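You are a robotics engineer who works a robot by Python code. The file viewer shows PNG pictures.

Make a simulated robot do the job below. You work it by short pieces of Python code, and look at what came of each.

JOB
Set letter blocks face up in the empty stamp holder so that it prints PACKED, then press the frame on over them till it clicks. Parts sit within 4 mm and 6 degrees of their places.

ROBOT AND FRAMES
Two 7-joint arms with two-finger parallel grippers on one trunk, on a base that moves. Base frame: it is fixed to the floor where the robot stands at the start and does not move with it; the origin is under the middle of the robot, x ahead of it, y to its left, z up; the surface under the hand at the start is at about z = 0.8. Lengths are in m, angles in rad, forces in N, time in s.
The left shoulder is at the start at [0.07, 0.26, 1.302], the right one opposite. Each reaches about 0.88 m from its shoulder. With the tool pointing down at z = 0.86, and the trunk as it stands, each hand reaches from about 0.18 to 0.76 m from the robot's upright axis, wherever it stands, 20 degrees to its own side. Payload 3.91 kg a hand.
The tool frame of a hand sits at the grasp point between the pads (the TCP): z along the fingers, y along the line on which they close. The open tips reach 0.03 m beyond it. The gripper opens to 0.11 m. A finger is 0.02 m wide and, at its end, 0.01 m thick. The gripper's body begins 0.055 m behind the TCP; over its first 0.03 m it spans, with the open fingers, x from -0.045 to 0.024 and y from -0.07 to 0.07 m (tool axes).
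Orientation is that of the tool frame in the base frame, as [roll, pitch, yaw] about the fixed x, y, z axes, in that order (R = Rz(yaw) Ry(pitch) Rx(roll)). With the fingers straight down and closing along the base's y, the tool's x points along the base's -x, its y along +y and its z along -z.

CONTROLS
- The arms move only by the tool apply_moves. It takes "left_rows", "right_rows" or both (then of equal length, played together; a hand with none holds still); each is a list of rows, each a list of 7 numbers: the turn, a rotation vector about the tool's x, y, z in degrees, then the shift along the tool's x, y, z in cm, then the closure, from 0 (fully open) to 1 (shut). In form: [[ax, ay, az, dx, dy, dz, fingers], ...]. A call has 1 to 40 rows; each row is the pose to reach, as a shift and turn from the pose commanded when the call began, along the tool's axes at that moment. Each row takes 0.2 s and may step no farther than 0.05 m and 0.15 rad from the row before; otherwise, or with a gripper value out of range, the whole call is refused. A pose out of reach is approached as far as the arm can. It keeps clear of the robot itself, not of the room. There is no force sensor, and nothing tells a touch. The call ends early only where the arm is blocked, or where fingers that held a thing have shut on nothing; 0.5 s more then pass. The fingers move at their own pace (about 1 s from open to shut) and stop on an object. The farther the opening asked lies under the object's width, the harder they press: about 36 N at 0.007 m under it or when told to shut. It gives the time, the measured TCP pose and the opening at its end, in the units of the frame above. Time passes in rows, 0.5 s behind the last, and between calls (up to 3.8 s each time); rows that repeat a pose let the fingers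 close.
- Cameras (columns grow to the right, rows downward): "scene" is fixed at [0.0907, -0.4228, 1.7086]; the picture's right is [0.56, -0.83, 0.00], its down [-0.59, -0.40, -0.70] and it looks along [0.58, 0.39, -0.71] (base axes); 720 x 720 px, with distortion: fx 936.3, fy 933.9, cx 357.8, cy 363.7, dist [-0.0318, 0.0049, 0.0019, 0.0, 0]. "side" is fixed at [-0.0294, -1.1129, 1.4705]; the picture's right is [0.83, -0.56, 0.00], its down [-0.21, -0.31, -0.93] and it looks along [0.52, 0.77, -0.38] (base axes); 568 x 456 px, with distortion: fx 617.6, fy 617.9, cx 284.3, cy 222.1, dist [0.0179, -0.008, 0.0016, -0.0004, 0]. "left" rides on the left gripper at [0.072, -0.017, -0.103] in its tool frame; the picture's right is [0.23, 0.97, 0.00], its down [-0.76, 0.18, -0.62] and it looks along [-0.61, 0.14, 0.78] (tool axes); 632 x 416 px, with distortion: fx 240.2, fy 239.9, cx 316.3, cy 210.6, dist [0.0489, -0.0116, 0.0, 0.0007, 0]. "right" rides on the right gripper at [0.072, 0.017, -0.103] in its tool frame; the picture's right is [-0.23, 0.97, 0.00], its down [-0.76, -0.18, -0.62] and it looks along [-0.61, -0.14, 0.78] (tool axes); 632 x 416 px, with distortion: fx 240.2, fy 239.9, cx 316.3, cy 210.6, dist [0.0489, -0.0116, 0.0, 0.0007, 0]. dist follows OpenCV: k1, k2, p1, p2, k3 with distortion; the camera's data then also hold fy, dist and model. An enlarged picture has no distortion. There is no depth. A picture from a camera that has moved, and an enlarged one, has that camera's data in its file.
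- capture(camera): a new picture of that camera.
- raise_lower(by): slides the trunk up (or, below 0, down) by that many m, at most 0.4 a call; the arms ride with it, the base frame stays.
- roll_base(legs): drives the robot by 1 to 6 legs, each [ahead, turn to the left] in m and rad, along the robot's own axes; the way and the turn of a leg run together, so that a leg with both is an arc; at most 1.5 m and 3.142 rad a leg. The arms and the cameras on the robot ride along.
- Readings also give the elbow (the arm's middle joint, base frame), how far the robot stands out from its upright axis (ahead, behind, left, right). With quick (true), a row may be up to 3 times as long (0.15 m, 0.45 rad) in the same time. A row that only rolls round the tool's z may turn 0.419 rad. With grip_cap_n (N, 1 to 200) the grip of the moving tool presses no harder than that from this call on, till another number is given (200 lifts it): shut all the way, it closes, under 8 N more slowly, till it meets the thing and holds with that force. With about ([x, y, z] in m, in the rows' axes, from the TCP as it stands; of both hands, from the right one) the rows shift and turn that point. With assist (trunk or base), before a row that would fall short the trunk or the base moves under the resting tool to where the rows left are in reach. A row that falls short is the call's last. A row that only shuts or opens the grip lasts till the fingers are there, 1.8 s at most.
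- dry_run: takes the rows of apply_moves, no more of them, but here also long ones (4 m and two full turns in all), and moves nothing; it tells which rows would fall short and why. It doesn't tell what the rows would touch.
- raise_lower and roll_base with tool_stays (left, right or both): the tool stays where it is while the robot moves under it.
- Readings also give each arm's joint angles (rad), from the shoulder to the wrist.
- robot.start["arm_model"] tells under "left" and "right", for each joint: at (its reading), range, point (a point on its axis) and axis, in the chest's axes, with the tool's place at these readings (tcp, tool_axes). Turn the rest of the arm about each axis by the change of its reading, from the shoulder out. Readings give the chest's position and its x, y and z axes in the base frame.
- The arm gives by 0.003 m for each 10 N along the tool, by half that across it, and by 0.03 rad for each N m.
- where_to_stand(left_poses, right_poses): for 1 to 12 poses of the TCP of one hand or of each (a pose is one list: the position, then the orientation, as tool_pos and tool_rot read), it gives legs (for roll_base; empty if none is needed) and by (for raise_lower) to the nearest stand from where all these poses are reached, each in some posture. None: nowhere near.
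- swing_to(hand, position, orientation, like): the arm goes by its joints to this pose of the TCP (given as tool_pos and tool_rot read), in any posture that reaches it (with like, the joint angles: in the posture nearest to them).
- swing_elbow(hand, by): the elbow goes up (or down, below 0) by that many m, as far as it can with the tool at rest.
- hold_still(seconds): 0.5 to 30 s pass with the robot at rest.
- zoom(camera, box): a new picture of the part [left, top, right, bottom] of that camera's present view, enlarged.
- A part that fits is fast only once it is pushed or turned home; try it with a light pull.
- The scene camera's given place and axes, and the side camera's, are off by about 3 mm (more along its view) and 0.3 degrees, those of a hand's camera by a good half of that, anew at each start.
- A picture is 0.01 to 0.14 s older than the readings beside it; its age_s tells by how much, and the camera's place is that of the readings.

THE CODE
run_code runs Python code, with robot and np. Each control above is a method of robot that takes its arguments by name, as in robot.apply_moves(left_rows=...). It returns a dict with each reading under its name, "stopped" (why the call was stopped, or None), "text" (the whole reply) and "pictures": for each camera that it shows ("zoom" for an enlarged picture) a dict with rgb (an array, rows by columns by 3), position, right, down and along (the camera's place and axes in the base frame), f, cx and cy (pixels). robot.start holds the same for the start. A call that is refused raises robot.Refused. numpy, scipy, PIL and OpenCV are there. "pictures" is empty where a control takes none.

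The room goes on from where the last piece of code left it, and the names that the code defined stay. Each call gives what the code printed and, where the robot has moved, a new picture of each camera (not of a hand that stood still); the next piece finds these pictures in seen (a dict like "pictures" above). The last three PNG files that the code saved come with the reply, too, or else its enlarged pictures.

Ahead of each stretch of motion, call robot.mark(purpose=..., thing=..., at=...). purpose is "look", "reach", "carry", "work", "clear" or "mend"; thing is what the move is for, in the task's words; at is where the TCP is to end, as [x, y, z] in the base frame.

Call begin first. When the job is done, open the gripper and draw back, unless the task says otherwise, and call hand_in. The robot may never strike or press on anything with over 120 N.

Request:
begin()

```text
The code runs in /workdir/runs/start0.
t: 0.0
left_tool_pos: [0.3014, 0.0996, 1.1496]
left_tool_rot: [3.141, -0.002, -3.141]
left_gripper_width: 0.11
left_joint angles: [2.599, -0.007, -2.279, 2.505, -0.412, 0.237, -2.457]
left_elbow: [0.2836, 0.2336, 1.6161]
right_tool_pos: [0.5149, -0.364, 1.2088]
right_tool_rot: [-3.141, 0.002, 3.141]
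right_gripper_width: 0.11
right_joint angles: [-0.684, 2.527, 0.628, 1.787, -1.094, 0.6, 2.55]
right_elbow: [0.2924, -0.4618, 1.5346]
trunk travel left (down, up): [-0.812, 0.128]
robot x, y, heading: [0.0022, 0.0018, 0.002]
stands out: [0.567, 0.284, 0.329, 0.547]
chest position: [-0.0006, 0.0002, 1.3012]
chest axes: [[1.0, 0.0, -0.0001], [0.0, 1.0, 0.0001], [0.0001, -0.0001, 1.0]]
at 0 s; pictures: scene, right, left, side
```

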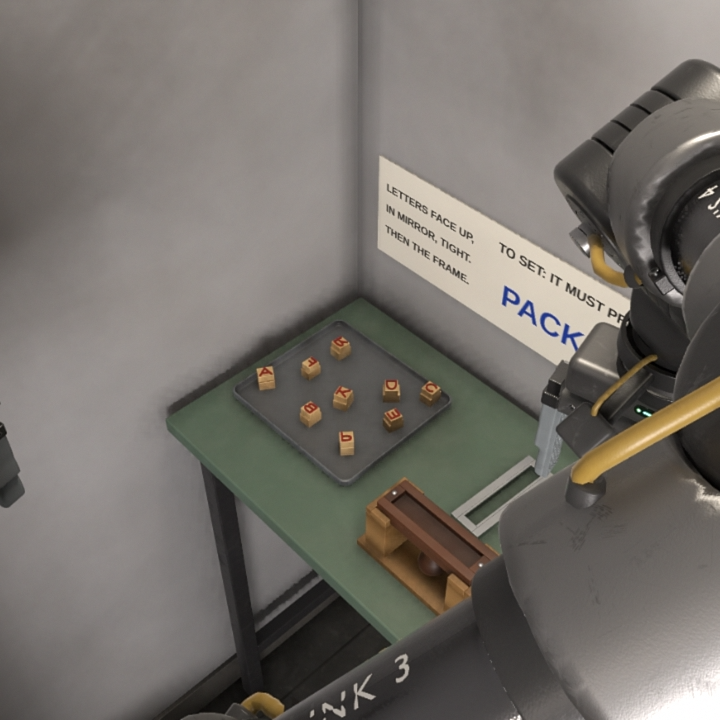

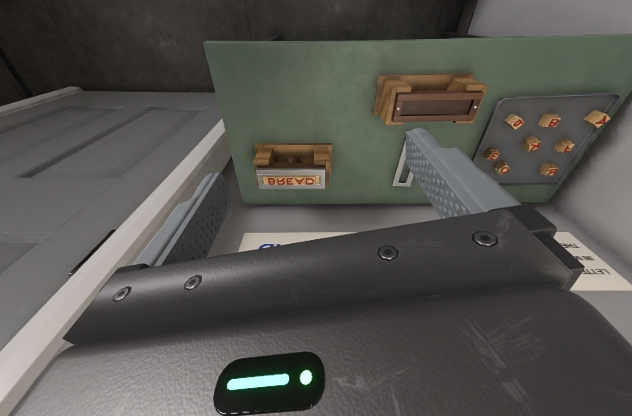

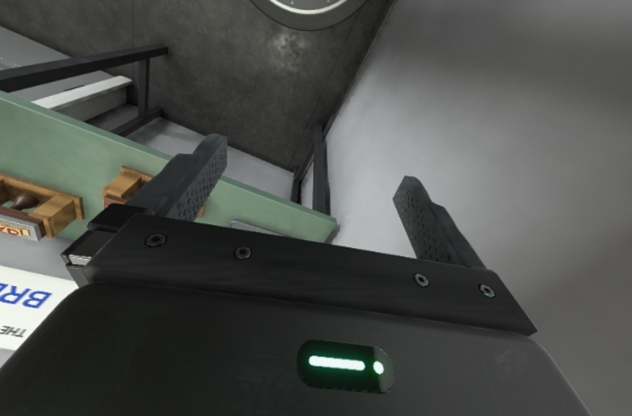

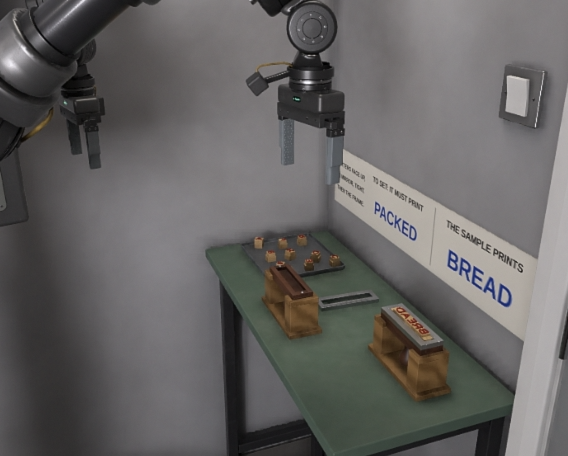

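```python
from PIL import Image
import cv2
print(robot.start.keys())
for k,p in robot.start['pictures'].items():
    print(k,{a:b for a,b in p.items() if a!='rgb'})
print(robot.start['arm_model'])
z1=robot.zoom(camera='scene',box=[230,290,460,520])
z2=robot.zoom(camera='scene',box=[345,440,555,650])
z3=robot.zoom(camera='side',box=[220,210,470,410])
print(z1['text'])
print({a:b for a,b in z1['pictures']['zoom'].items() if a!='rgb'}, z1['pictures']['zoom']['rgb'].shape)
```

```text
dict_keys(['stopped', 'text', 't', 'left_tool_pos', 'left_tool_rot', 'left_gripper_width', 'left_joint angles', 'left_elbow', 'right_tool_pos', 'right_tool_rot', 'right_gripper_width', 'right_joint angles', 'right_elbow', 'trunk travel left (down, up)', 'robot x, y, heading', 'stands out', 'chest position', 'chest axes', 'pictures', 'arm_model'])
scene {'position': array([ 0.0907, -0.4228,  1.7086]), 'right': array([ 0.561 , -0.8278,  0.    ]), 'down': array([-0.5886, -0.3989, -0.7031]), 'along': array([ 0.5821,  0.3944, -0.7111]), 'f': 936.3, 'cx': 357.8, 'cy': 363.7, 'fy': 933.9, 'dist': array([-0.0318,  0.0049,  0.0019,  0.    ,  0.    ]), 'model': 'radial', 'age_s': 0.02}
right {'position': array([ 0.4421, -0.3486,  1.312 ]), 'right': array([2.286e-01, 9.735e-01, 5.000e-04]), 'down': array([ 0.7612, -0.179 ,  0.6234]), 'along': array([ 0.607 , -0.1422, -0.7819]), 'f': 240.2, 'cx': 316.3, 'cy': 210.6, 'fy': 239.9, 'dist': array([ 0.0489, -0.0116,  0.    ,  0.0007,  0.    ]), 'model': 'radial', 'age_s': 0.028}
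left {'position': array([0.2275, 0.0814, 1.2529]), 'right': array([-2.280e-01,  9.737e-01, -8.000e-04]), 'down': array([0.7605, 0.1785, 0.6243]), 'along': array([ 0.608 ,  0.1417, -0.7812]), 'f': 240.2, 'cx': 316.3, 'cy': 210.6, 'fy': 239.9, 'dist': array([ 0.0489, -0.0116,  0.    ,  0.0007,  0.    ]), 'model': 'radial', 'age_s': 0.031}
side {'position': array([-0.0294, -1.1129,  1.4705]), 'right': array([ 0.8309, -0.5564,  0.    ]), 'down': array([-0.2091, -0.3122, -0.9267]), 'along': array([ 0.5157,  0.77  , -0.3758]), 'f': 617.6, 'cx': 284.3, 'cy': 222.1, 'fy': 617.9, 'dist': array([ 0.0179, -0.008 ,  0.0016, -0.0004,  0.    ]), 'model': 'radial', 'age_s': 0.031}
{'left': {'at': [2.5981, -0.00698, -2.27888, 2.50402, -0.41172, 0.23771, -2.45673], 'range': [[-1.15192, 2.96706], [-0.40143, 2.56563], [-2.56563, 2.56563], [0.03491, 2.51327], [-1.46608, 1.46608], [-2.00713, 2.00713], [-3.00197, 3.00197]], 'point': [[0.0698, 0.188, 0.0001], [0.0698, 0.2603, 0.0], [0.1285, 0.2595, 0.0972], [0.2826, 0.2342, 0.3134], [0.2861, 0.1115, 0.114], [0.3003, 0.0999, 0.0386], [0.3003, 0.0999, -0.0164]], 'axis': [[0.0, -1.0, 0.0001], [-0.856, 0.0001, 0.517], [-0.517, 0.0069, -0.8559], [0.6525, 0.6504, -0.3889], [-0.7529, 0.6145, -0.2357], [0.6323, 0.7748, 0.0], [-0.0003, 0.0002, 1.0]], 'slides': [False, False, False, False, False, False, False], 'tcp': [0.3003, 0.0999, -0.1514], 'tool_axes': [[-1.0, -0.0004, -0.0003], [-0.0004, 1.0, -0.0002], [0.0003, -0.0002, -1.0]]}, 'right': {'at': [-0.68469, 2.52671, 0.62867, 1.78652, -1.09467, 0.59987, 2.54993], 'range': [[-1.15192, 2.96706], [-0.40143, 2.56563], [-2.56563, 2.56563], [0.03491, 2.51327], [-1.46608, 1.46608], [-2.00713, 2.00713], [-3.00197, 3.00197]], 'point': [[0.0698, -0.1876, 0.0001], [0.0698, -0.26, 0.0001], [0.1284, -0.3254, 0.072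], [0.2913, -0.4633, 0.2319], [0.4776, -0.3401, 0.1616], [0.5139, -0.3646, 0.0976], [0.5139, -0.3646, 0.0426]], 'axis': [[0.0, -1.0, 0.0001], [-0.7747, 0.0001, 0.6323], [0.5165, -0.5768, 0.6329], [-0.1605, 0.6608, 0.7332], [0.6846, -0.4606, 0.565], [0.5584, 0.8296, -0.0002], [0.0003, -0.0005, -1.0]], 'slides': [False, False, False, False, False, False, False], 'tcp': [0.514, -0.3646, -0.0924], 'tool_axes': [[-1.0, 0.0007, -0.0003], [0.0007, 1.0, -0.0005], [0.0003, -0.0005, -1.0]]}}
3.12 times; it has an f, cx and cy of its own
{'position': array([ 0.0907, -0.4228,  1.7086]), 'right': array([ 0.561 , -0.8278,  0.    ]), 'down': array([-0.5886, -0.3989, -0.7031]), 'along': array([ 0.5821,  0.3944, -0.7111]), 'f': 2921.5, 'cx': 399.8, 'cy': 230.9, 'age_s': 0.02} (720, 720, 3)
at 0 s; pictures: 002_zoom.png, 003_zoom.png, 004_zoom.png
```

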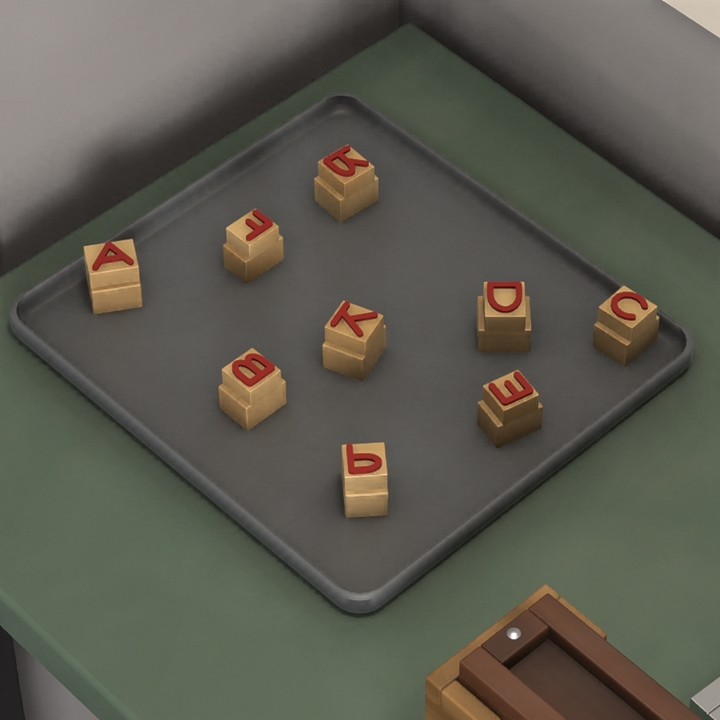

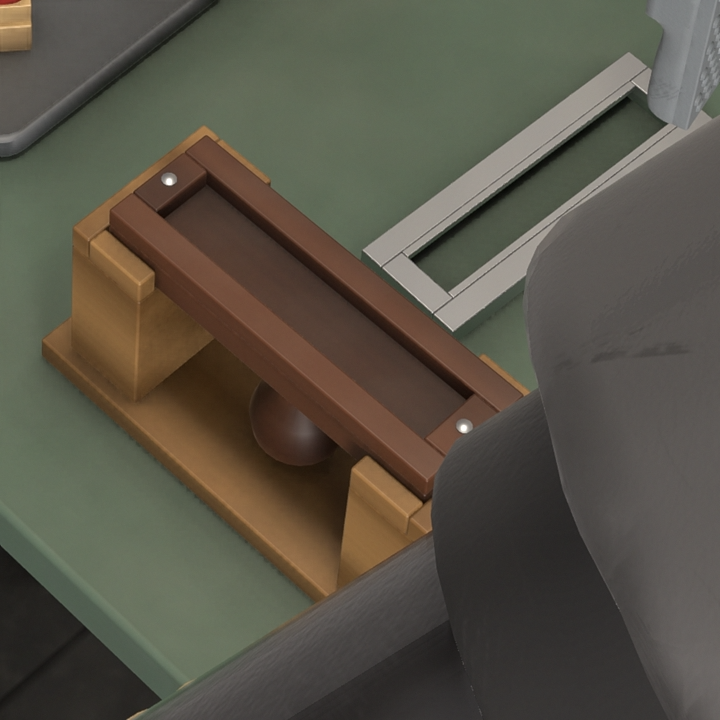

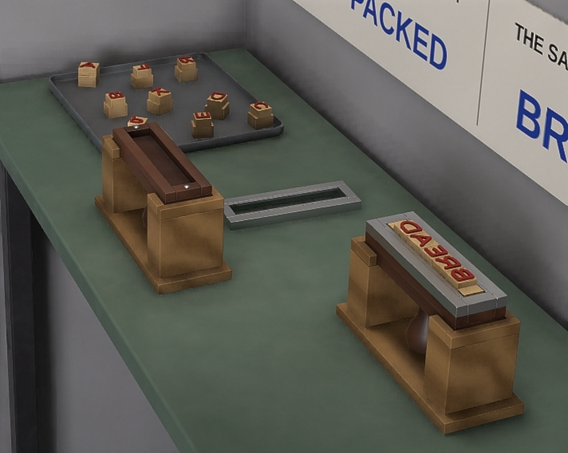

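```python
z4=robot.zoom(camera='right',box=[240,130,345,200])
z5=robot.zoom(camera='right',box=[365,60,505,152])
z6=robot.zoom(camera='side',box=[360,295,460,375])
```

```text
at 0 s; pictures: 005_zoom.png, 006_zoom.png, 007_zoom.png
```

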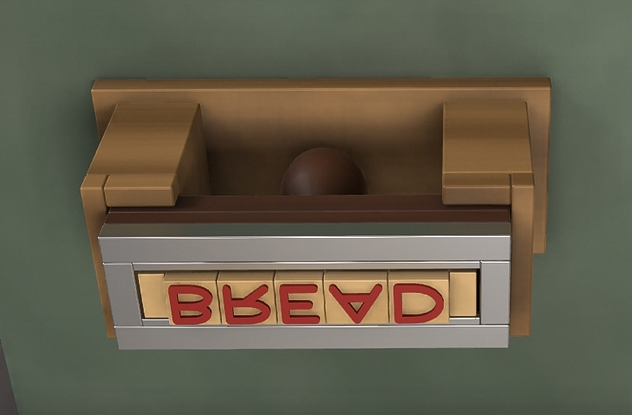

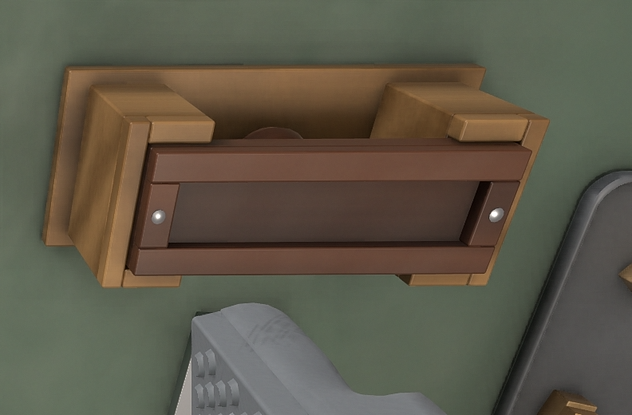

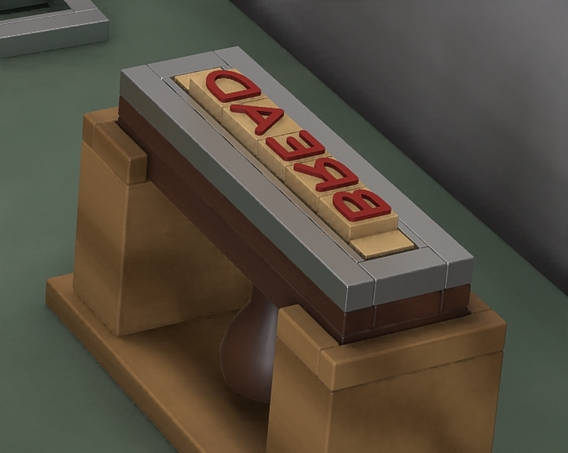

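```python
z7=robot.zoom(camera='right',box=[465,85,625,190])
z8=robot.zoom(camera='side',box=[255,250,385,354])
z9=robot.zoom(camera='side',box=[325,140,545,340])
```

```text
at 0 s; pictures: 008_zoom.png, 009_zoom.png, 010_zoom.png
```

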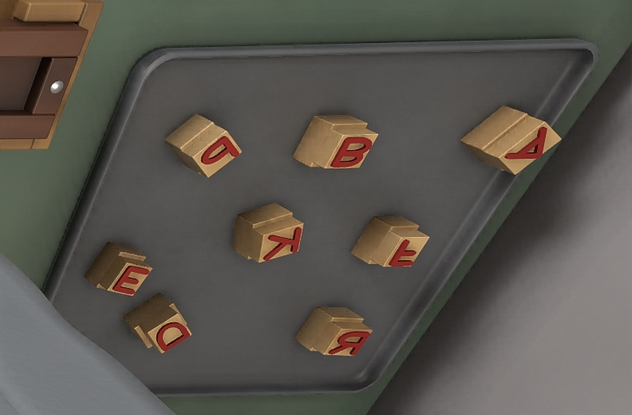

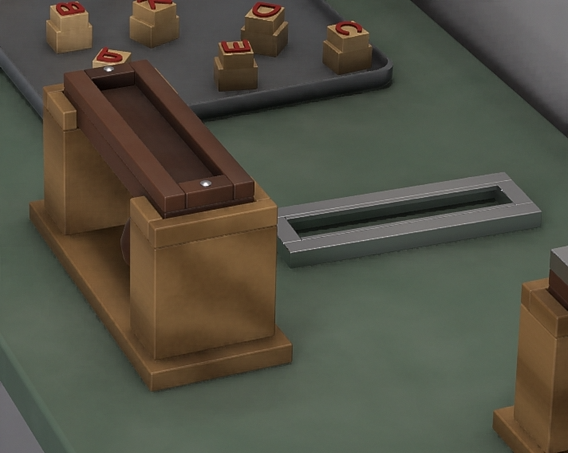

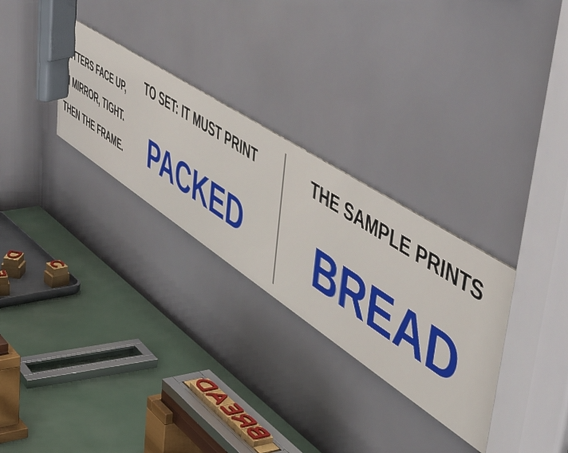

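```python
from scipy.spatial.transform import Rotation as Rot
from scipy.optimize import least_squares
def Z(r): return r['pictures']['zoom']
def camR(c):
    M=np.array([c['right'],c['down'],c['along']],float)
    u,s,vt=np.linalg.svd(M); return u@vt
def proj(c,P):
    P=np.atleast_2d(np.array(P,float)); q=(P-c['position'])@camR(c).T
    x=q[:,0]/q[:,2]; y=q[:,1]/q[:,2]
    if 'dist' in c and c['dist'] is not None:
        k1,k2,p1,p2,k3=c['dist']; r2=x*x+y*y; g=1+k1*r2+k2*r2**2+k3*r2**3
        x,y=x*g+2*p1*x*y+p2*(r2+2*x*x), y*g+p1*(r2+2*y*y)+2*p2*x*y
    return np.stack([c['f']*x+c['cx'],c.get('fy',c['f'])*y+c['cy']],1)
def ray(c,uv):
    if 'dist' in c and c['dist'] is not None:
        K=np.array([[c['f'],0,c['cx']],[0,c.get('fy',c['f']),c['cy']],[0,0,1]])
        x,y=cv2.undistortPoints(np.array([[uv]],float),K,np.array(c['dist'],float))[0,0]
    else:
        x=(uv[0]-c['cx'])/c['f']; y=(uv[1]-c['cy'])/c.get('fy',c['f'])
    d=np.array([x,y,1])@camR(c); return d/np.linalg.norm(d)
def onz(c,uv,z):
    d=ray(c,uv); return c['position']+d*(z-c['position'][2])/d[2]
def tri(obs):
    A=np.zeros((3,3)); b=np.zeros(3)
    for c,uv in obs:
        d=ray(c,uv); M=np.eye(3)-np.outer(d,d); A+=M; b+=M@c['position']
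    P=np.linalg.solve(A,b)
    res=[np.linalg.norm(np.cross(ray(c,uv),P-c['position']))*1000 for c,uv in obs]
    return P,np.round(res,1)
np.set_printoptions(precision=4,suppress=True,linewidth=150)
# ball detents
print('ball +y',tri([(Z(z2),(169,180)),(Z(z5),(496,215)),(Z(z8),(108.5,69))]))
print('ball -y',tri([(Z(z2),(464,427)),(Z(z5),(158,217)),(Z(z8),(205.5,183.5))]))
# holder top corners
print('near +y',tri([(Z(z2),(110,210)),(Z(z5),(531,151)),(Z(z8),(64,74))]))
print('far +y',tri([(Z(z2),(207,137)),(Z(z5),(487,272)),(Z(z8),(146,60))]))
print('near -y',tri([(Z(z2),(425,484)),(Z(z5),(156,152)),(Z(z8),(165,198))]))
print('far -y',tri([(Z(z5),(134,275)),(Z(z8),(254,182))]))
# letters
for n,a,b,c in [('P',(364,459),(220,152),(137,123)),('A',(112,256),(530,146),(88,66)),('K',(354,319),(283,243),(157,92)),('E',(511,387),(131,281),(203,116)),('D',(505,297),(172,337),(217,96))]:
    print(n,tri([(Z(z1),a),(Z(z7),b),(Z(z3),c)]))
print('C',tri([(Z(z1),(629,305)),(Z(z3),(260,106))]))
print('stand base corner',tri([(Z(z2),(42,342)),(Z(z5),(485,67)),(Z(z8),(29,204))]))
print('frame near +y top',tri([(Z(z2),(453,317)),(Z(z8),(293,253))]))
print('frame far +y top',tri([(Z(z2),(632,53)),(Z(z8),(506,173))]))
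```

```text
ball +y (array([ 0.6243, -0.1137,  0.8834]), array([4.2, 4.5, 3.6]))
ball -y (array([ 0.595 , -0.2376,  0.8854]), array([5.3, 4.8, 3.2]))
near +y (array([ 0.604 , -0.1044,  0.8826]), array([4.4, 4.8, 3.7]))
far +y (array([ 0.6466, -0.1136,  0.8822]), array([3.7, 4.1, 3.6]))
near -y (array([ 0.5721, -0.2377,  0.885 ]), array([5.5, 4.9, 3.8]))
far -y (array([ 0.6124, -0.2528,  0.8881]), array([2., 2.]))
P (array([0.7065, 0.009 , 0.8156]), array([3.2, 4.5, 3.3]))
A (array([0.7383, 0.1606, 0.818 ]), array([3. , 4.6, 4.1]))
K (array([0.7645, 0.0537, 0.8194]), array([3.1, 4.3, 2.4]))
E (array([ 0.7721, -0.02  ,  0.8169]), array([3.9, 4.6, 3.7]))
D (array([0.813 , 0.0091, 0.8186]), array([3.6, 3.9, 3.3]))
C (array([ 0.8411, -0.0322,  0.8167]), array([2.1, 2.1]))
stand base corner (array([ 0.5942, -0.0853,  0.8048]), array([4.7, 4.8, 3.8]))
frame near +y top (array([ 0.6875, -0.1876,  0.7962]), array([1., 1.]))
frame far +y top (array([ 0.8259, -0.1865,  0.7981]), array([2.4, 2.4]))
at 0 s; pictures: none, as the robot has not moved
```

```python
zs1=Z(robot.zoom(camera='scene',box=[290,365,390,465]))
zs2=Z(robot.zoom(camera='scene',box=[360,350,460,450]))
zs3=Z(robot.zoom(camera='scene',box=[235,320,355,440]))
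for z in (zs1,zs2,zs3): print(z['f'],z['cx'],z['cy'],z['rgb'].shape)
```

```text
6725.0 487.9 -9.7 (720, 720, 3)
6725.0 -15.3 98.7 (720, 720, 3)
5603.4 736.1 262.4 (720, 720, 3)
at 0 s; pictures: 011_zoom.png, 012_zoom.png, 013_zoom.png
```

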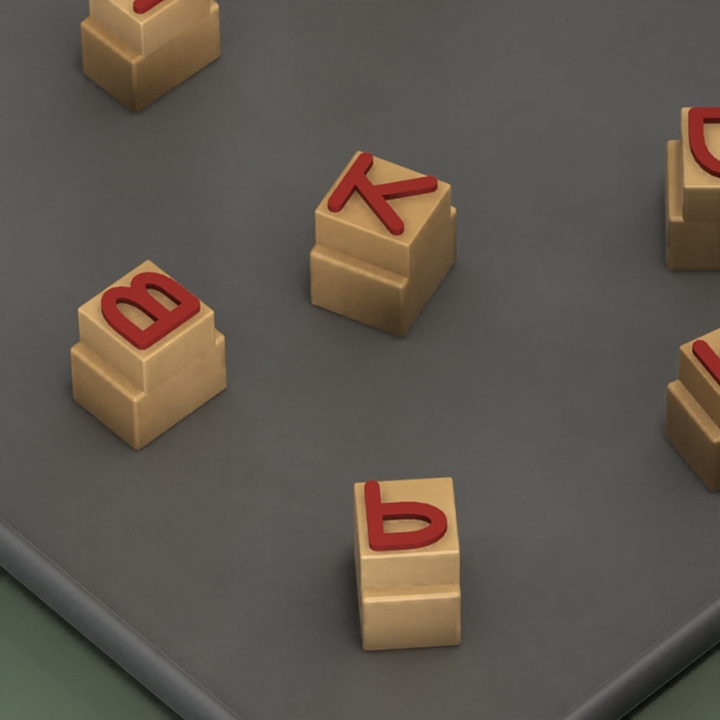

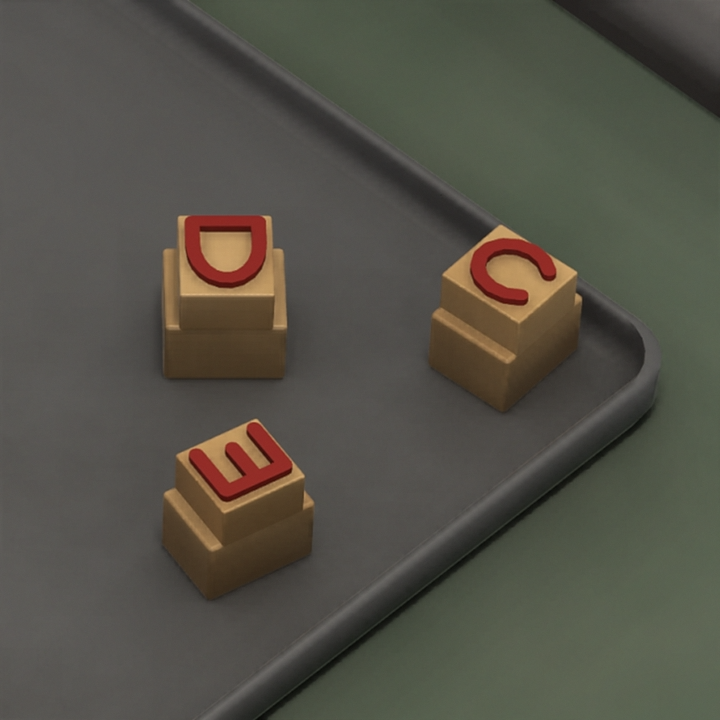

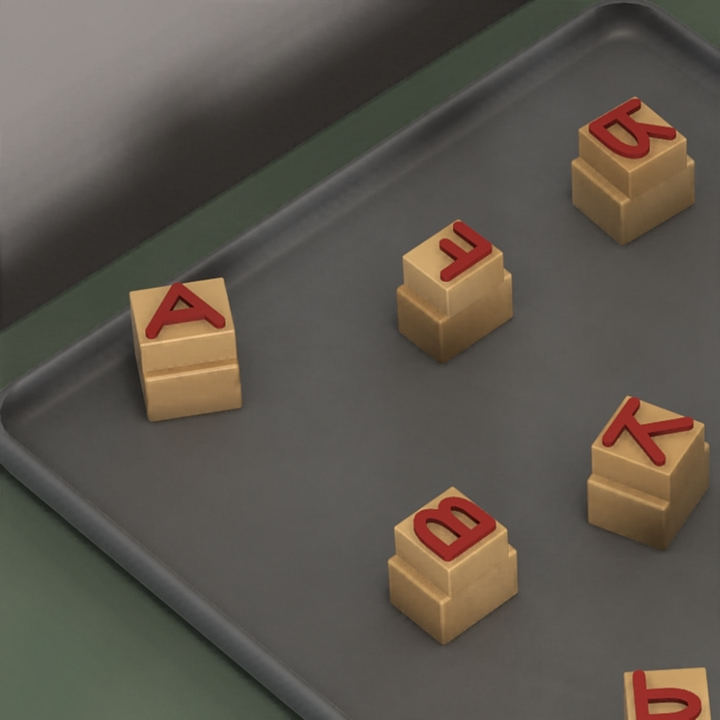

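```python
S=robot.start['pictures']
pts={
'ballP':[('scene',Z(z2),(169,180)),('right',Z(z5),(496,215)),('side',Z(z8),(108.5,69))],
'ballM':[('scene',Z(z2),(464,427)),('right',Z(z5),(158,217)),('side',Z(z8),(205.5,183.5))],
'hNP':[('scene',Z(z2),(110,210)),('right',Z(z5),(531,151)),('side',Z(z8),(64,74))],
'hFP':[('scene',Z(z2),(207,137)),('right',Z(z5),(487,272)),('side',Z(z8),(146,60))],
'hNM':[('scene',Z(z2),(425,484)),('right',Z(z5),(156,152)),('side',Z(z8),(165,198))],
'hFM':[('right',Z(z5),(134,275)),('side',Z(z8),(254,182))],
'P':[('scene',Z(z1),(364,459)),('right',Z(z7),(220,152)),('side',Z(z3),(137,123))],
'A':[('scene',Z(z1),(112,256)),('right',Z(z7),(530,146)),('side',Z(z3),(88,66))],
'K':[('scene',Z(z1),(354,319)),('right',Z(z7),(283,243)),('side',Z(z3),(157,92))],
'E':[('scene',Z(z1),(511,387)),('right',Z(z7),(131,281)),('side',Z(z3),(203,116))],
'D':[('scene',Z(z1),(505,297)),('right',Z(z7),(172,337)),('side',Z(z3),(217,96))],
'C':[('scene',Z(z1),(629,305)),('side',Z(z3),(260,106))],
'sb':[('scene',Z(z2),(42,342)),('right',Z(z5),(485,67)),('side',Z(z8),(29,204))],
'sb2':[('right',Z(z5),(66,69)),('side',Z(z8),(153,374))],
'fNM':[('scene',Z(z2),(453,317)),('side',Z(z8),(293,253))],
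'fFP':[('scene',Z(z2),(632,53)),('side',Z(z8),(506,173))],
'smpNM':[('right',Z(z4),(99,237)),('side',Z(z6),(347,286))],
'smpNP':[('right',Z(z4),(511,236)),('side',Z(z6),(121,70))],
'smpFP':[('right',Z(z4),(508,347)),('side',Z(z6),(237,46))],
'smpFM':[('right',Z(z4),(119,349)),('side',Z(z6),(473,256))],
}
def adj(c,d):
    c=dict(c); R=Rot.from_rotvec(d[3:6]).as_matrix()
    c['position']=c['position']+d[:3]
    for k in ('right','down','along'): c[k]=R@c[k]
    return c
names=list(pts); cams=['scene','side','right']
P0=np.array([tri([(c,uv) for _,c,uv in pts[n]])[0] for n in names])
sig={'scene':[.003]*3+[.005]*3,'side':[.003]*3+[.005]*3,'right':[.002]*3+[.0035]*3}
def f(x):
    D={c:x[6*i:6*i+6] for i,c in enumerate(cams)}; P=x[18:].reshape(-1,3); r=[]
    for n,p in zip(names,P):
        for cn,c,uv in pts[n]:
            r+=list((proj(adj(c,D[cn]),p)[0]-uv)/(3 if len(n)==1 else 1.0))
    for c in cams: r+=list(D[c]/sig[c])
    return np.array(r)
s=least_squares(f,np.r_[np.zeros(18),P0.ravel()],x_scale=0.001)
DC={c:s.x[6*i:6*i+6] for i,c in enumerate(cams)}; print(DC, s.cost)
PP=dict(zip(names,s.x[18:].reshape(-1,3)))
for n in names: print(n,PP[n])
sc=adj(S['scene'],DC['scene']); sd=adj(S['side'],DC['side']); rc=adj(S['right'],DC['right'])
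print('table NL',tri([(sc,(168,415)),(sd,(206,248))]))
print('table FL',tri([(sc,(362,297)),(sd,(328,231))]))
print('table FR',tri([(rc,(243,204)),(sd,(515,404))]))
for nm,c,uv in [('NL',sc,(168,415)),('FL',sc,(362,297)),('NR',rc,(204,42)),('FR',rc,(243,204))]: print(nm,onz(c,uv,0.795))
lc=S['left']
print('wall-floor',[onz(lc,uv,0) for uv in [(392,0),(360,62),(330,120)]])
print('base edge',[onz(lc,uv,0.25) for uv in [(255,5),(305,30),(355,8)]])
```

```text
{'scene': array([ 0.0011, -0.0037,  0.001 , -0.0045,  0.0025, -0.002 ]), 'side': array([-0.0023,  0.0017, -0.0006,  0.0011, -0.0015,  0.0018]), 'right': array([ 0.0005,  0.0009, -0.0002, -0.0005, -0.0007,  0.0016])} 17.220258407850263
ballP [ 0.6173 -0.1217  0.8923]
ballM [ 0.5901 -0.2425  0.8921]
hNP [ 0.5977 -0.1124  0.8911]
hFP [ 0.6387 -0.1221  0.8919]
hNM [ 0.5676 -0.2423  0.8911]
hFM [ 0.6101 -0.2516  0.8908]
P [ 0.6952 -0.0044  0.8301]
A [0.7265 0.1441 0.8309]
K [0.753  0.0397 0.8323]
E [ 0.7602 -0.0319  0.8295]
D [ 0.7993 -0.0042  0.8319]
C [ 0.8234 -0.0489  0.8317]
sb [ 0.5883 -0.0931  0.8135]
sb2 [ 0.5507 -0.2581  0.8147]
fNM [ 0.6747 -0.2002  0.8102]
fFP [ 0.8093 -0.1996  0.8127]
smpNM [ 0.6392 -0.5128  0.8998]
smpNP [ 0.6691 -0.3824  0.8999]
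smpFP [ 0.7108 -0.3921  0.9002]
smpFM [ 0.6812 -0.5224  0.9002]
table NL (array([0.6106, 0.2145, 0.8093]), array([1.1, 1.1]))
table FL (array([0.9477, 0.1397, 0.8032]), array([1.6, 1.6]))
table FR (array([ 0.7668, -0.6202,  0.8021]), array([5.7, 5.7]))
NL [0.6201 0.2246 0.795 ]
FL [0.9534 0.1448 0.795 ]
NR [ 0.4356 -0.5461  0.795 ]
FR [ 0.7778 -0.6278  0.795 ]
wall-floor [array([0.1244, 0.355 , 0.    ]), array([0.3404, 0.3045, 0.    ]), array([0.6098, 0.2416, 0.    ])]
base edge [array([ 0.252 , -0.1103,  0.25  ]), array([0.2752, 0.0533, 0.25  ]), array([0.1872, 0.1955, 0.25  ])]
at 0 s; pictures: none, as the robot has not moved
```

```python
zg1=Z(robot.zoom(camera='side',box=[220,40,410,192]))
zg2=Z(robot.zoom(camera='side',box=[20,50,170,170]))
zg3=Z(robot.zoom(camera='left',box=[220,0,480,260]))
```

```text
at 0 s; pictures: 014_zoom.png, 015_zoom.png, 016_zoom.png
```

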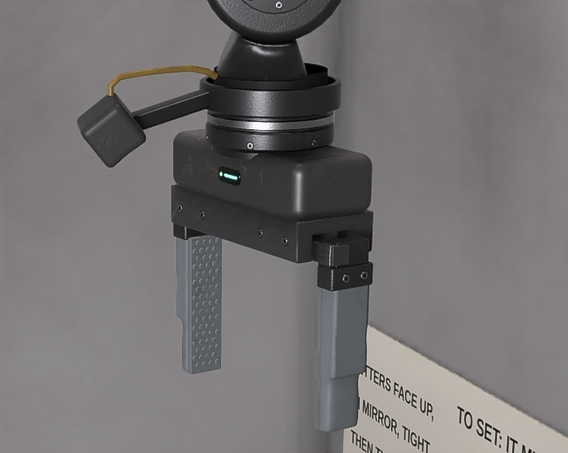

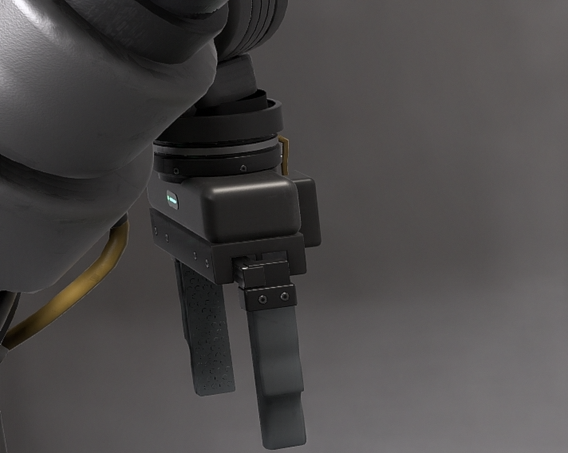

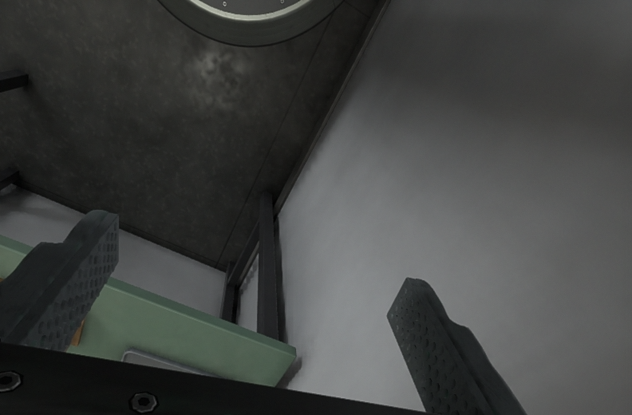

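```python
zg4=Z(robot.zoom(camera='side',box=[265,112,360,188]))
zg5=Z(robot.zoom(camera='scene',box=[490,360,610,480]))
zg6=Z(robot.zoom(camera='scene',box=[300,220,420,340]))
```

```text
at 0 s; pictures: 017_zoom.png, 018_zoom.png, 019_zoom.png
```

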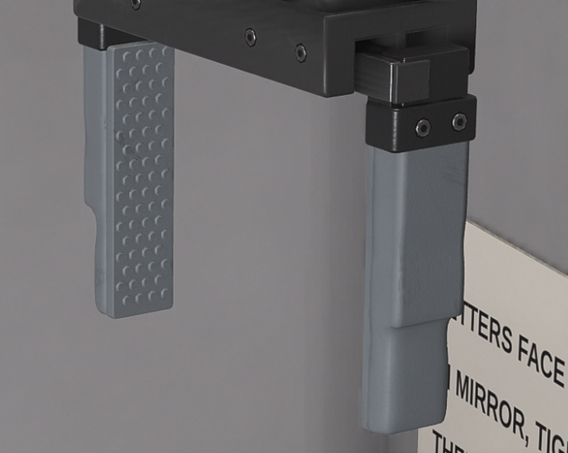

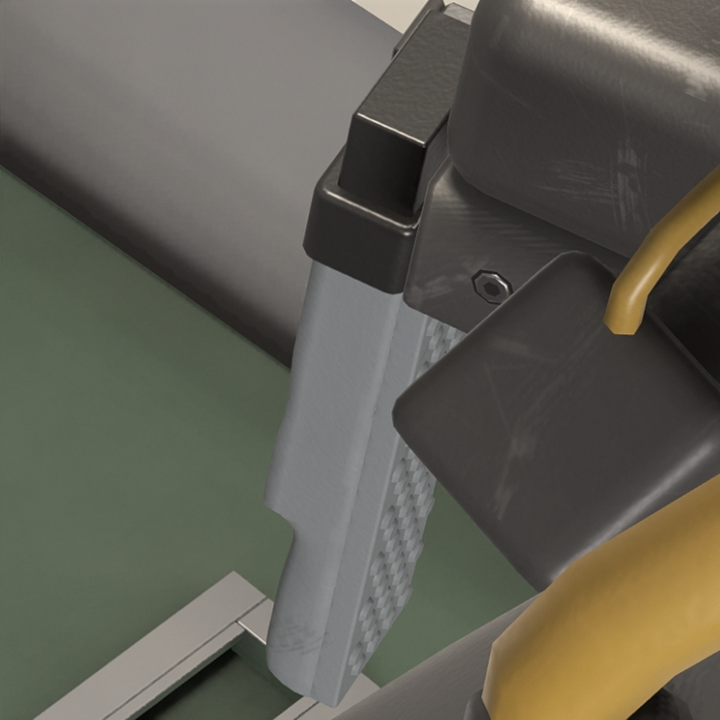

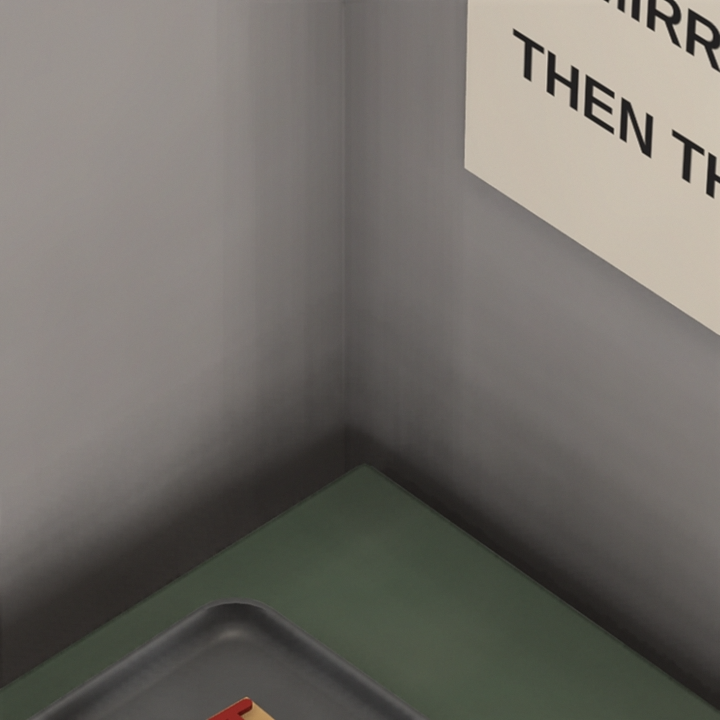

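```python
TH=np.radians(-12.9); ea=np.array([np.cos(TH),np.sin(TH),0]); el=np.array([-np.sin(TH),np.cos(TH),0])
def al(P): return np.array([np.dot(P,ea),np.dot(P,el),P[2]])
print('floor line',[al(onz(zg3,uv,0)) for uv in [(383,0),(330,100),(277,198)]])
# corner line
a=adj(zg6,DC['scene']); b=adj(zg1,DC['side'])
d1=ray(a,(346,200)); d2=ray(b,(339,150))
t=np.linalg.solve(np.array([d1[:2],-d2[:2]]).T,(b['position']-a['position'])[:2]); C_=a['position']+t[0]*d1; print('corner',C_,al(C_))
print('card corner',al(tri([(a,(465,168)),(adj(Z(z9),DC['side']),(57,135))])[0]))
for n in 'PACKED': print(n,al(PP[n]))
# block fit: corners listed as (r sign,u sign, level) level 0 top,1 shoulder,2 bottom
obs={
'K':(zs1,[((1,-1,0),(359,151)),((-1,-1,0),(452,185)),((-1,1,0),(408,247)),((1,1,0),(315,211)),((1,1,1),(310,253)),((-1,1,1),(402,288)),((1,1,2),(312,303)),((-1,1,2),(403,339)),((-1,-1,2),(457,258))]),
'P':(zs1,[((1,-1,0),(354,482)),((-1,-1,0),(453,477)),((-1,1,0),(459,553)),((1,1,0),(359,558)),((1,1,1),(360,600)),((-1,1,1),(461,596)),((1,1,2),(362,651)),((-1,1,2),(461,646))]),
'D':(zs2,[((1,1,0),(178,215)),((1,-1,0),(272,215)),((-1,-1,0),(274,294)),((-1,1,0),(180,294)),((-1,1,1),(164,328)),((-1,-1,1),(288,328)),((-1,1,2),(164,378)),((-1,-1,2),(286,378)),((1,1,1),(163,249)),((1,-1,1),(284,249))]),
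'E':(zs2,[((-1,1,0),(257,418)),((1,1,0),(305,476)),((1,-1,0),(223,513)),((-1,-1,0),(176,454)),((-1,-1,1),(163,493)),((1,-1,1),(210,552)),((1,1,1),(314,503)),((1,-1,2),(209,601)),((1,1,2),(312,553)),((-1,-1,2),(163,542))]),
'C':(zs2,[((1,-1,0),(501,225)),((-1,-1,0),(578,272)),((-1,1,0),(519,322)),((1,1,0),(442,273)),((1,1,1),(431,314)),((-1,1,1),(508,363)),((-1,1,2),(504,412)),((1,1,2),(429,363)),((-1,-1,2),(578,346))]),
'A':(zs3,[((-1,1,0),(129,290)),((1,1,0),(223,277)),((1,-1,0),(235,331)),((-1,-1,0),(140,344)),((-1,-1,1),(145,379)),((1,-1,1),(240,366)),((-1,-1,2),(149,421)),((1,-1,2),(242,408))])}
L='PACKED'; u0=dict(P=217,A=38,C=174,K=189,E=-21,D=124)
def bpt(x,y,zb,th,dims,k):
    w,dt,db,h1,h=dims; u=np.array([np.cos(th),np.sin(th),0]); r=np.array([np.sin(th),-np.cos(th),0])
    return np.array([x,y,zb+[h,h1,0][k[2]]])+r*k[0]*w/2+u*k[1]*(dt if k[2]==0 else db)/2
def f(x):
    r=[]
    for i,n in enumerate(L):
        c=adj(obs[n][0],DC['scene'])
        for k,uv in obs[n][1]:
            r+=list(proj(c,bpt(x[4+4*i],x[5+4*i],0.806,x[6+4*i],[x[7+4*i],*x[:4]],k))[0]-uv)
    return np.array(r)
x0=np.r_[[.017,.022,.014,.023],np.ravel([[PP[n][0],PP[n][1],np.radians(u0[n]),.018] for n in L])]
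s=least_squares(f,x0,x_scale=0.001); print('dims',s.x[:4],'rms',np.sqrt(np.mean(s.fun**2)))
B0={}
for i,n in enumerate(L):
    B0[n]=s.x[4+4*i:8+4*i]; print(n,B0[n][:2],np.degrees(B0[n][2]),B0[n][3])
# slot
c=adj(Z(z5),DC['right']); q=[onz(c,uv,0.891) for uv in [(180,182),(491,181),(467,246),(167,248)]]
print(q,[np.linalg.norm(q[i]-q[(i+1)%4]) for i in range(4)])
c=adj(Z(z2),DC['scene']); q=[onz(c,uv,0.891) for uv in [(158,210),(204,169),(475,392),(425,438)]]
print(q,[np.linalg.norm(q[i]-q[(i+1)%4]) for i in range(4)])
c=adj(Z(z4),DC['right']); q=[onz(c,uv,0.906) for uv in [(163,281),(217,281),(273,280),(324,280),(388,279),(449,279)]]
print([np.linalg.norm(q[i]-q[i+1]) for i in range(5)])
```

```text
floor line [array([0.0407, 0.3736, 0.    ]), array([0.2767, 0.3706, 0.    ]), array([0.5826, 0.3637, 0.    ])]
corner [0.976  0.1679 0.8519] [0.9139 0.3816 0.8519]
card corner [0.9    0.3256 0.9029]
P [0.6787 0.1509 0.8301]
A [0.676  0.3027 0.8309]
C [0.8136 0.1362 0.8317]
K [0.7252 0.2068 0.8323]
E [0.7481 0.1386 0.8295]
D [0.7801 0.1743 0.8319]
dims [0.0168 0.0217 0.0133 0.022 ] rms 0.6438320447877236
P [ 0.697 -0.004] 217.83510523760833 0.01705192813570684
A [0.7289 0.1468] 45.88704508874703 0.020726000767264424
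C [ 0.8256 -0.0474] 172.00820005765303 0.017598951570659858
K [0.7556 0.0413] 187.11707856732679 0.01854802806536047
E [ 0.7598 -0.032 ] -25.32774686388257 0.01559588094121098
D [ 0.8007 -0.003 ] 124.02338106840345 0.01947236140009043
[array([ 0.5799, -0.2342,  0.891 ]), array([ 0.6051, -0.1248,  0.891 ]), array([ 0.6274, -0.1298,  0.891 ]), array([ 0.6026, -0.2392,  0.891 ])] [np.float64(0.11228906905146745), np.float64(0.022894334060303462), np.float64(0.11214537912779687), np.float64(0.02328528514227306)]
[array([ 0.6063, -0.1246,  0.891 ]), array([ 0.6279, -0.1281,  0.891 ]), array([ 0.6033, -0.2391,  0.891 ]), array([ 0.581 , -0.2345,  0.891 ])] [np.float64(0.021884959039029015), np.float64(0.1136380532093353), np.float64(0.022762815692131403), np.float64(0.11271340225523532)]
[np.float64(0.01765267621698316), np.float64(0.018340809007236943), np.float64(0.016664117401624087), np.float64(0.02092683300795308), np.float64(0.01992227170073794)]
at 0 s; pictures: none, as the robot has not moved
```

```python
def Rpsi(psi,tilt=0):
    p=np.radians(psi); x=np.array([np.cos(p),np.sin(p),0]); z=np.array([0,0,-1.]); R=np.array([x,np.cross(z,x),z]).T
    return R@Rot.from_rotvec([0,np.radians(tilt),0]).as_matrix()
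def rpy(R): return Rot.from_matrix(R).as_euler('xyz')
poses=[[*B0[n][:2],0.85,*rpy(Rpsi(np.degrees(B0[n][2])-90))] for n in L]+[[0.604,-0.182,0.93,*rpy(Rpsi(257))],[0.742,-0.2,0.833,*rpy(Rpsi(167))]]
print(robot.where_to_stand(left_poses=poses)['text'])
print(robot.where_to_stand(right_poses=poses)['text'])
r=robot.dry_run(left_rows=[[0,0,-40,-15,0,5,0.5],[0,0,-80,-25,-10,15,0.5]]); print(r)
AM=robot.start['arm_model']['left']
def fk(q,m=AM):
    R=np.eye(3); t=np.zeros(3); pts=[]; ax=[]
    for i in range(7):
        p=R@np.array(m['point'][i])+t; a=R@np.array(m['axis'][i]); a/=np.linalg.norm(a)
        pts.append(p); ax.append(a)
        Ri=Rot.from_rotvec(a*(q[i]-m['at'][i])).as_matrix(); R=Ri@R; t=Ri@(t-p)+p
    return R@np.array(m['tcp'])+t, R@np.array(m['tool_axes']).T, np.array(pts), np.array(ax)
RG=np.array(AM['range'])
def ik_step(q,p,R,k0=0,qr=None,it=15):
    q=q.copy()
    for _ in range(it):
        pp,RR,P,A=fk(q); e=np.r_[p-pp,Rot.from_matrix(R@RR.T).as_rotvec()]
        J=np.vstack([np.cross(A,pp-P).T,A.T]); Jp=J.T@np.linalg.inv(J@J.T+1e-5*np.eye(6))
        dq=Jp@e
        if k0: dq+=k0*(np.eye(7)-Jp@J)@(qr-q)
        q=np.clip(q+dq,RG[:,0],RG[:,1])
    return q,np.linalg.norm(e)
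def sim(base,way,k0=0,qr=None,dz=0):
    bx,by,h=base; Rb=Rot.from_euler('z',h,degrees=True).as_matrix(); tb=np.array([bx,by,1.3012+dz])
    q=np.array(AM['at']); p0=Rb@np.array(AM['tcp'])+tb; s0=180+h
    for nm,p,psi in way:
        for t in np.linspace(0,1,15)[1:]:
            q,e=ik_step(q,Rb.T@(p0+(np.array(p)-p0)*t-tb),Rb.T@Rpsi(s0+(psi-s0)*t),k0,qr,4)
        P=fk(q)[2]@Rb.T+tb
        print(nm,np.round(q,2),'e%.3f'%e,'elb',np.round(al(P[3]),2),'j5',np.round(al(P[4]),2)); p0=np.array(p); s0=psi
H=[0.604,-0.182,0.93]
way=[('P',[*B0['P'][:2],.85],308),('h',H,437),('A',[*B0['A'][:2],.85],316),('h',H,257),('C',[*B0['C'][:2],.85],262),('h',H,437),('K',[*B0['K'][:2],.85],457),('h',H,257),('E',[*B0['E'][:2],.85],245),('h',H,257),('D',[*B0['D'][:2],.85],394),('h',H,257),('F',[.742,-.2,.833],347),('h',H,257)]
for base in [(0.126,-0.082,-33),(0.15,-0.16,-20)]:
    print(base); sim(base,way); print('mid pull'); sim(base,way,0.02,RG.mean(1))
```

```text
legs: [[0.0, -0.464], [0.3354, 0.0], [0.0, 0.464]]
by: 0.0
legs: [[0.075, 0.0], [0.0, 1.047]]
by: 0.0
{'stopped': None, 'text': 'every row is in reach', 'every row is in reach': '', 'pictures': {}}
(0.126, -0.082, -33)
P [ 1.66  0.73 -2.55  1.84 -0.66 -0.14 -0.9 ] e0.000 elb [0.66 0.29 1.3 ] j5 [0.69 0.15 1.12]
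h [ 1.64  0.39 -2.1   1.93 -1.08 -0.11  1.85] e0.000 elb [0.68 0.16 1.31] j5 [ 0.64 -0.04  1.2 ]
A [ 1.7   1.12 -2.57  1.76 -0.69 -0.09 -1.19] e0.007 elb [0.58 0.42 1.3 ] j5 [0.68 0.31 1.12]
h [ 1.76  0.31 -2.32  1.95 -0.86 -0.06 -1.24] e0.000 elb [0.67 0.13 1.35] j5 [ 0.63 -0.04  1.2 ]
C [ 1.6   0.56 -2.53  1.27 -0.65  0.26 -1.88] e0.000 elb [0.67 0.23 1.28] j5 [0.8  0.13 1.11]
h [ 1.5   0.45 -1.86  1.91 -1.29 -0.17  1.8 ] e0.000 elb [0.67 0.18 1.27] j5 [ 0.64 -0.05  1.2 ]
K [ 1.36  0.98 -1.95  1.61 -1.02 -0.14  1.32] e0.000 elb [0.61 0.37 1.24] j5 [0.74 0.21 1.12]
h [ 1.67  0.37 -2.15  1.94 -1.03 -0.1  -1.28] e0.000 elb [0.67 0.15 1.32] j5 [ 0.64 -0.04  1.2 ]
E [ 1.58  0.71 -2.36  1.56 -0.78  0.01 -2.14] e0.000 elb [0.66 0.28 1.28] j5 [0.75 0.14 1.12]
h [ 1.67  0.37 -2.15  1.94 -1.03 -0.1  -1.29] e0.000 elb [0.67 0.15 1.32] j5 [ 0.64 -0.04  1.2 ]
D [ 1.41  0.82 -2.02  1.38 -1.   -0.01  0.18] e0.000 elb [0.64 0.32 1.24] j5 [0.78 0.18 1.12]
h [ 1.67  0.37 -2.16  1.94 -1.02 -0.1  -1.28] e0.000 elb [0.67 0.15 1.32] j5 [ 0.64 -0.04  1.2 ]
F [ 1.38  0.35 -2.02  1.18 -1.03  0.03 -0.35] e0.000 elb [0.67 0.15 1.22] j5 [ 0.77 -0.03  1.1 ]
h [ 1.68  0.37 -2.16  1.94 -1.02 -0.1  -1.28] e0.000 elb [0.67 0.15 1.32] j5 [ 0.64 -0.04  1.2 ]
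mid pull
P [ 1.27  0.92 -1.82  1.79 -1.12 -0.28 -1.07] e0.000 elb [0.62 0.35 1.22] j5 [0.7  0.16 1.11]
h [ 1.34  0.47 -1.61  1.89 -1.47 -0.24  1.76] e0.036 elb [0.67 0.19 1.22] j5 [ 0.65 -0.05  1.2 ]
A [ 0.83  1.25 -1.28  1.7  -1.18 -0.27 -1.4 ] e0.000 elb [0.52 0.46 1.21] j5 [0.69 0.32 1.11]
h [ 1.35  0.47 -1.63  1.89 -1.47 -0.24 -1.38] e0.021 elb [0.67 0.19 1.22] j5 [ 0.65 -0.05  1.2 ]
C [ 1.19  0.7  -1.5   1.09 -1.28 -0.17 -2.36] e0.000 elb [0.64 0.28 1.19] j5 [0.82 0.15 1.12]
h [ 1.34  0.47 -1.61  1.89 -1.47 -0.24  1.76] e0.044 elb [0.67 0.19 1.22] j5 [ 0.65 -0.05  1.2 ]
K [ 0.91  0.98 -1.18  1.54 -1.38 -0.35  1.16] e0.000 elb [0.58 0.38 1.17] j5 [0.75 0.23 1.11]
h [ 1.35  0.47 -1.63  1.89 -1.47 -0.24 -1.38] e0.016 elb [0.67 0.19 1.22] j5 [ 0.65 -0.05  1.2 ]
E [ 1.11  0.83 -1.45  1.46 -1.31 -0.28 -2.42] e0.000 elb [0.62 0.32 1.18] j5 [0.77 0.15 1.11]
h [ 1.35  0.47 -1.62  1.89 -1.47 -0.24 -1.38] e0.024 elb [0.67 0.19 1.22] j5 [ 0.65 -0.05  1.2 ]
D [ 1.    0.82 -1.18  1.26 -1.4  -0.34 -0.07] e0.000 elb [0.61 0.33 1.16] j5 [0.8  0.2  1.11]
h [ 1.35  0.47 -1.63  1.89 -1.47 -0.24 -1.38] e0.020 elb [0.67 0.19 1.22] j5 [ 0.65 -0.05  1.2 ]
F [ 1.12  0.38 -1.36  1.04 -1.37 -0.37 -0.64] e0.000 elb [0.64 0.16 1.15] j5 [ 0.79 -0.01  1.1 ]
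h [ 1.35  0.47 -1.63  1.89 -1.47 -0.24 -1.38] e0.021 elb [0.67 0.19 1.22] j5 [ 0.65 -0.05  1.2 ]
(0.15, -0.16, -20)
P [ 1.66  0.59 -2.55  1.79 -0.64 -0.1  -1.02] e0.000 elb [0.63 0.28 1.31] j5 [0.69 0.15 1.12]
h [ 1.63  0.28 -2.09  1.97 -1.08 -0.13  1.76] e0.000 elb [0.66 0.16 1.31] j5 [ 0.64 -0.04  1.2 ]
A [ 1.68  0.93 -2.57  1.66 -0.66 -0.   -1.3 ] e0.011 elb [0.56 0.39 1.3 ] j5 [0.68 0.31 1.12]
h [ 1.77  0.18 -2.33  1.98 -0.83 -0.08 -1.33] e0.000 elb [0.66 0.13 1.36] j5 [ 0.64 -0.04  1.2 ]
C [ 1.59  0.39 -2.54  1.21 -0.64  0.31 -1.97] e0.000 elb [0.65 0.21 1.28] j5 [0.79 0.13 1.11]
h [ 1.49  0.34 -1.86  1.95 -1.3  -0.19  1.72] e0.000 elb [0.66 0.18 1.26] j5 [ 0.64 -0.04  1.2 ]
K [ 1.38  0.82 -1.95  1.53 -1.05 -0.11  1.17] e0.000 elb [0.58 0.35 1.24] j5 [0.73 0.21 1.12]
h [ 1.68  0.25 -2.17  1.97 -1.   -0.11 -1.37] e0.000 elb [0.66 0.15 1.33] j5 [ 0.64 -0.04  1.2 ]
E [ 1.58  0.55 -2.39  1.52 -0.76  0.05 -2.24] e0.000 elb [0.64 0.26 1.28] j5 [0.74 0.14 1.12]
h [ 1.68  0.25 -2.16  1.97 -1.01 -0.11 -1.37] e0.000 elb [0.66 0.15 1.32] j5 [ 0.64 -0.04  1.2 ]
D [ 1.42  0.65 -2.03  1.3  -1.01  0.02  0.06] e0.000 elb [0.62 0.29 1.24] j5 [0.78 0.17 1.12]
h [ 1.68  0.25 -2.17  1.97 -1.   -0.11 -1.36] e0.000 elb [0.66 0.15 1.33] j5 [ 0.64 -0.04  1.2 ]
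F [ 1.39  0.22 -2.05  1.19 -1.03  0.02 -0.43] e0.000 elb [0.65 0.14 1.22] j5 [ 0.77 -0.03  1.1 ]
h [ 1.69  0.25 -2.18  1.97 -0.99 -0.11 -1.36] e0.000 elb [0.66 0.15 1.33] j5 [ 0.64 -0.04  1.2 ]
mid pull
P [ 1.3   0.8  -1.84  1.74 -1.14 -0.26 -1.22] e0.000 elb [0.59 0.34 1.22] j5 [0.7  0.16 1.11]
h [ 1.35  0.36 -1.65  1.93 -1.47 -0.24  1.69] e0.031 elb [0.65 0.19 1.22] j5 [ 0.65 -0.04  1.2 ]
A [ 0.98  1.09 -1.36  1.57 -1.25 -0.26 -1.58] e0.000 elb [0.49 0.43 1.19] j5 [0.69 0.32 1.12]
h [ 1.36  0.36 -1.67  1.93 -1.47 -0.24 -1.46] e0.018 elb [0.65 0.19 1.22] j5 [ 0.65 -0.04  1.2 ]
C [ 1.25  0.53 -1.6   1.01 -1.26 -0.13 -2.47] e0.000 elb [0.63 0.25 1.19] j5 [0.82 0.15 1.12]
h [ 1.35  0.36 -1.65  1.93 -1.47 -0.25  1.68] e0.038 elb [0.65 0.19 1.22] j5 [ 0.65 -0.04  1.2 ]
K [ 1.    0.83 -1.25  1.45 -1.4  -0.36  0.99] e0.000 elb [0.55 0.36 1.16] j5 [0.74 0.23 1.11]
h [ 1.36  0.36 -1.67  1.93 -1.47 -0.24 -1.45] e0.014 elb [0.65 0.19 1.22] j5 [ 0.65 -0.04  1.2 ]
E [ 1.18  0.68 -1.54  1.41 -1.3  -0.26 -2.55] e0.000 elb [0.6  0.3  1.18] j5 [0.76 0.15 1.11]
h [ 1.36  0.36 -1.66  1.93 -1.47 -0.24 -1.46] e0.020 elb [0.65 0.19 1.22] j5 [ 0.65 -0.04  1.2 ]
D [ 1.07  0.67 -1.26  1.17 -1.41 -0.35 -0.22] e0.000 elb [0.59 0.3  1.16] j5 [0.79 0.2  1.11]
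h [ 1.36  0.36 -1.67  1.93 -1.47 -0.24 -1.46] e0.017 elb [0.65 0.19 1.22] j5 [ 0.65 -0.04  1.2 ]
F [ 1.14  0.26 -1.43  1.06 -1.38 -0.37 -0.72] e0.000 elb [0.63 0.15 1.15] j5 [ 0.79 -0.01  1.1 ]
h [ 1.36  0.36 -1.67  1.93 -1.47 -0.24 -1.46] e0.017 elb [0.65 0.19 1.22] j5 [ 0.65 -0.04  1.2 ]
at 0 s; pictures: scene, side
```

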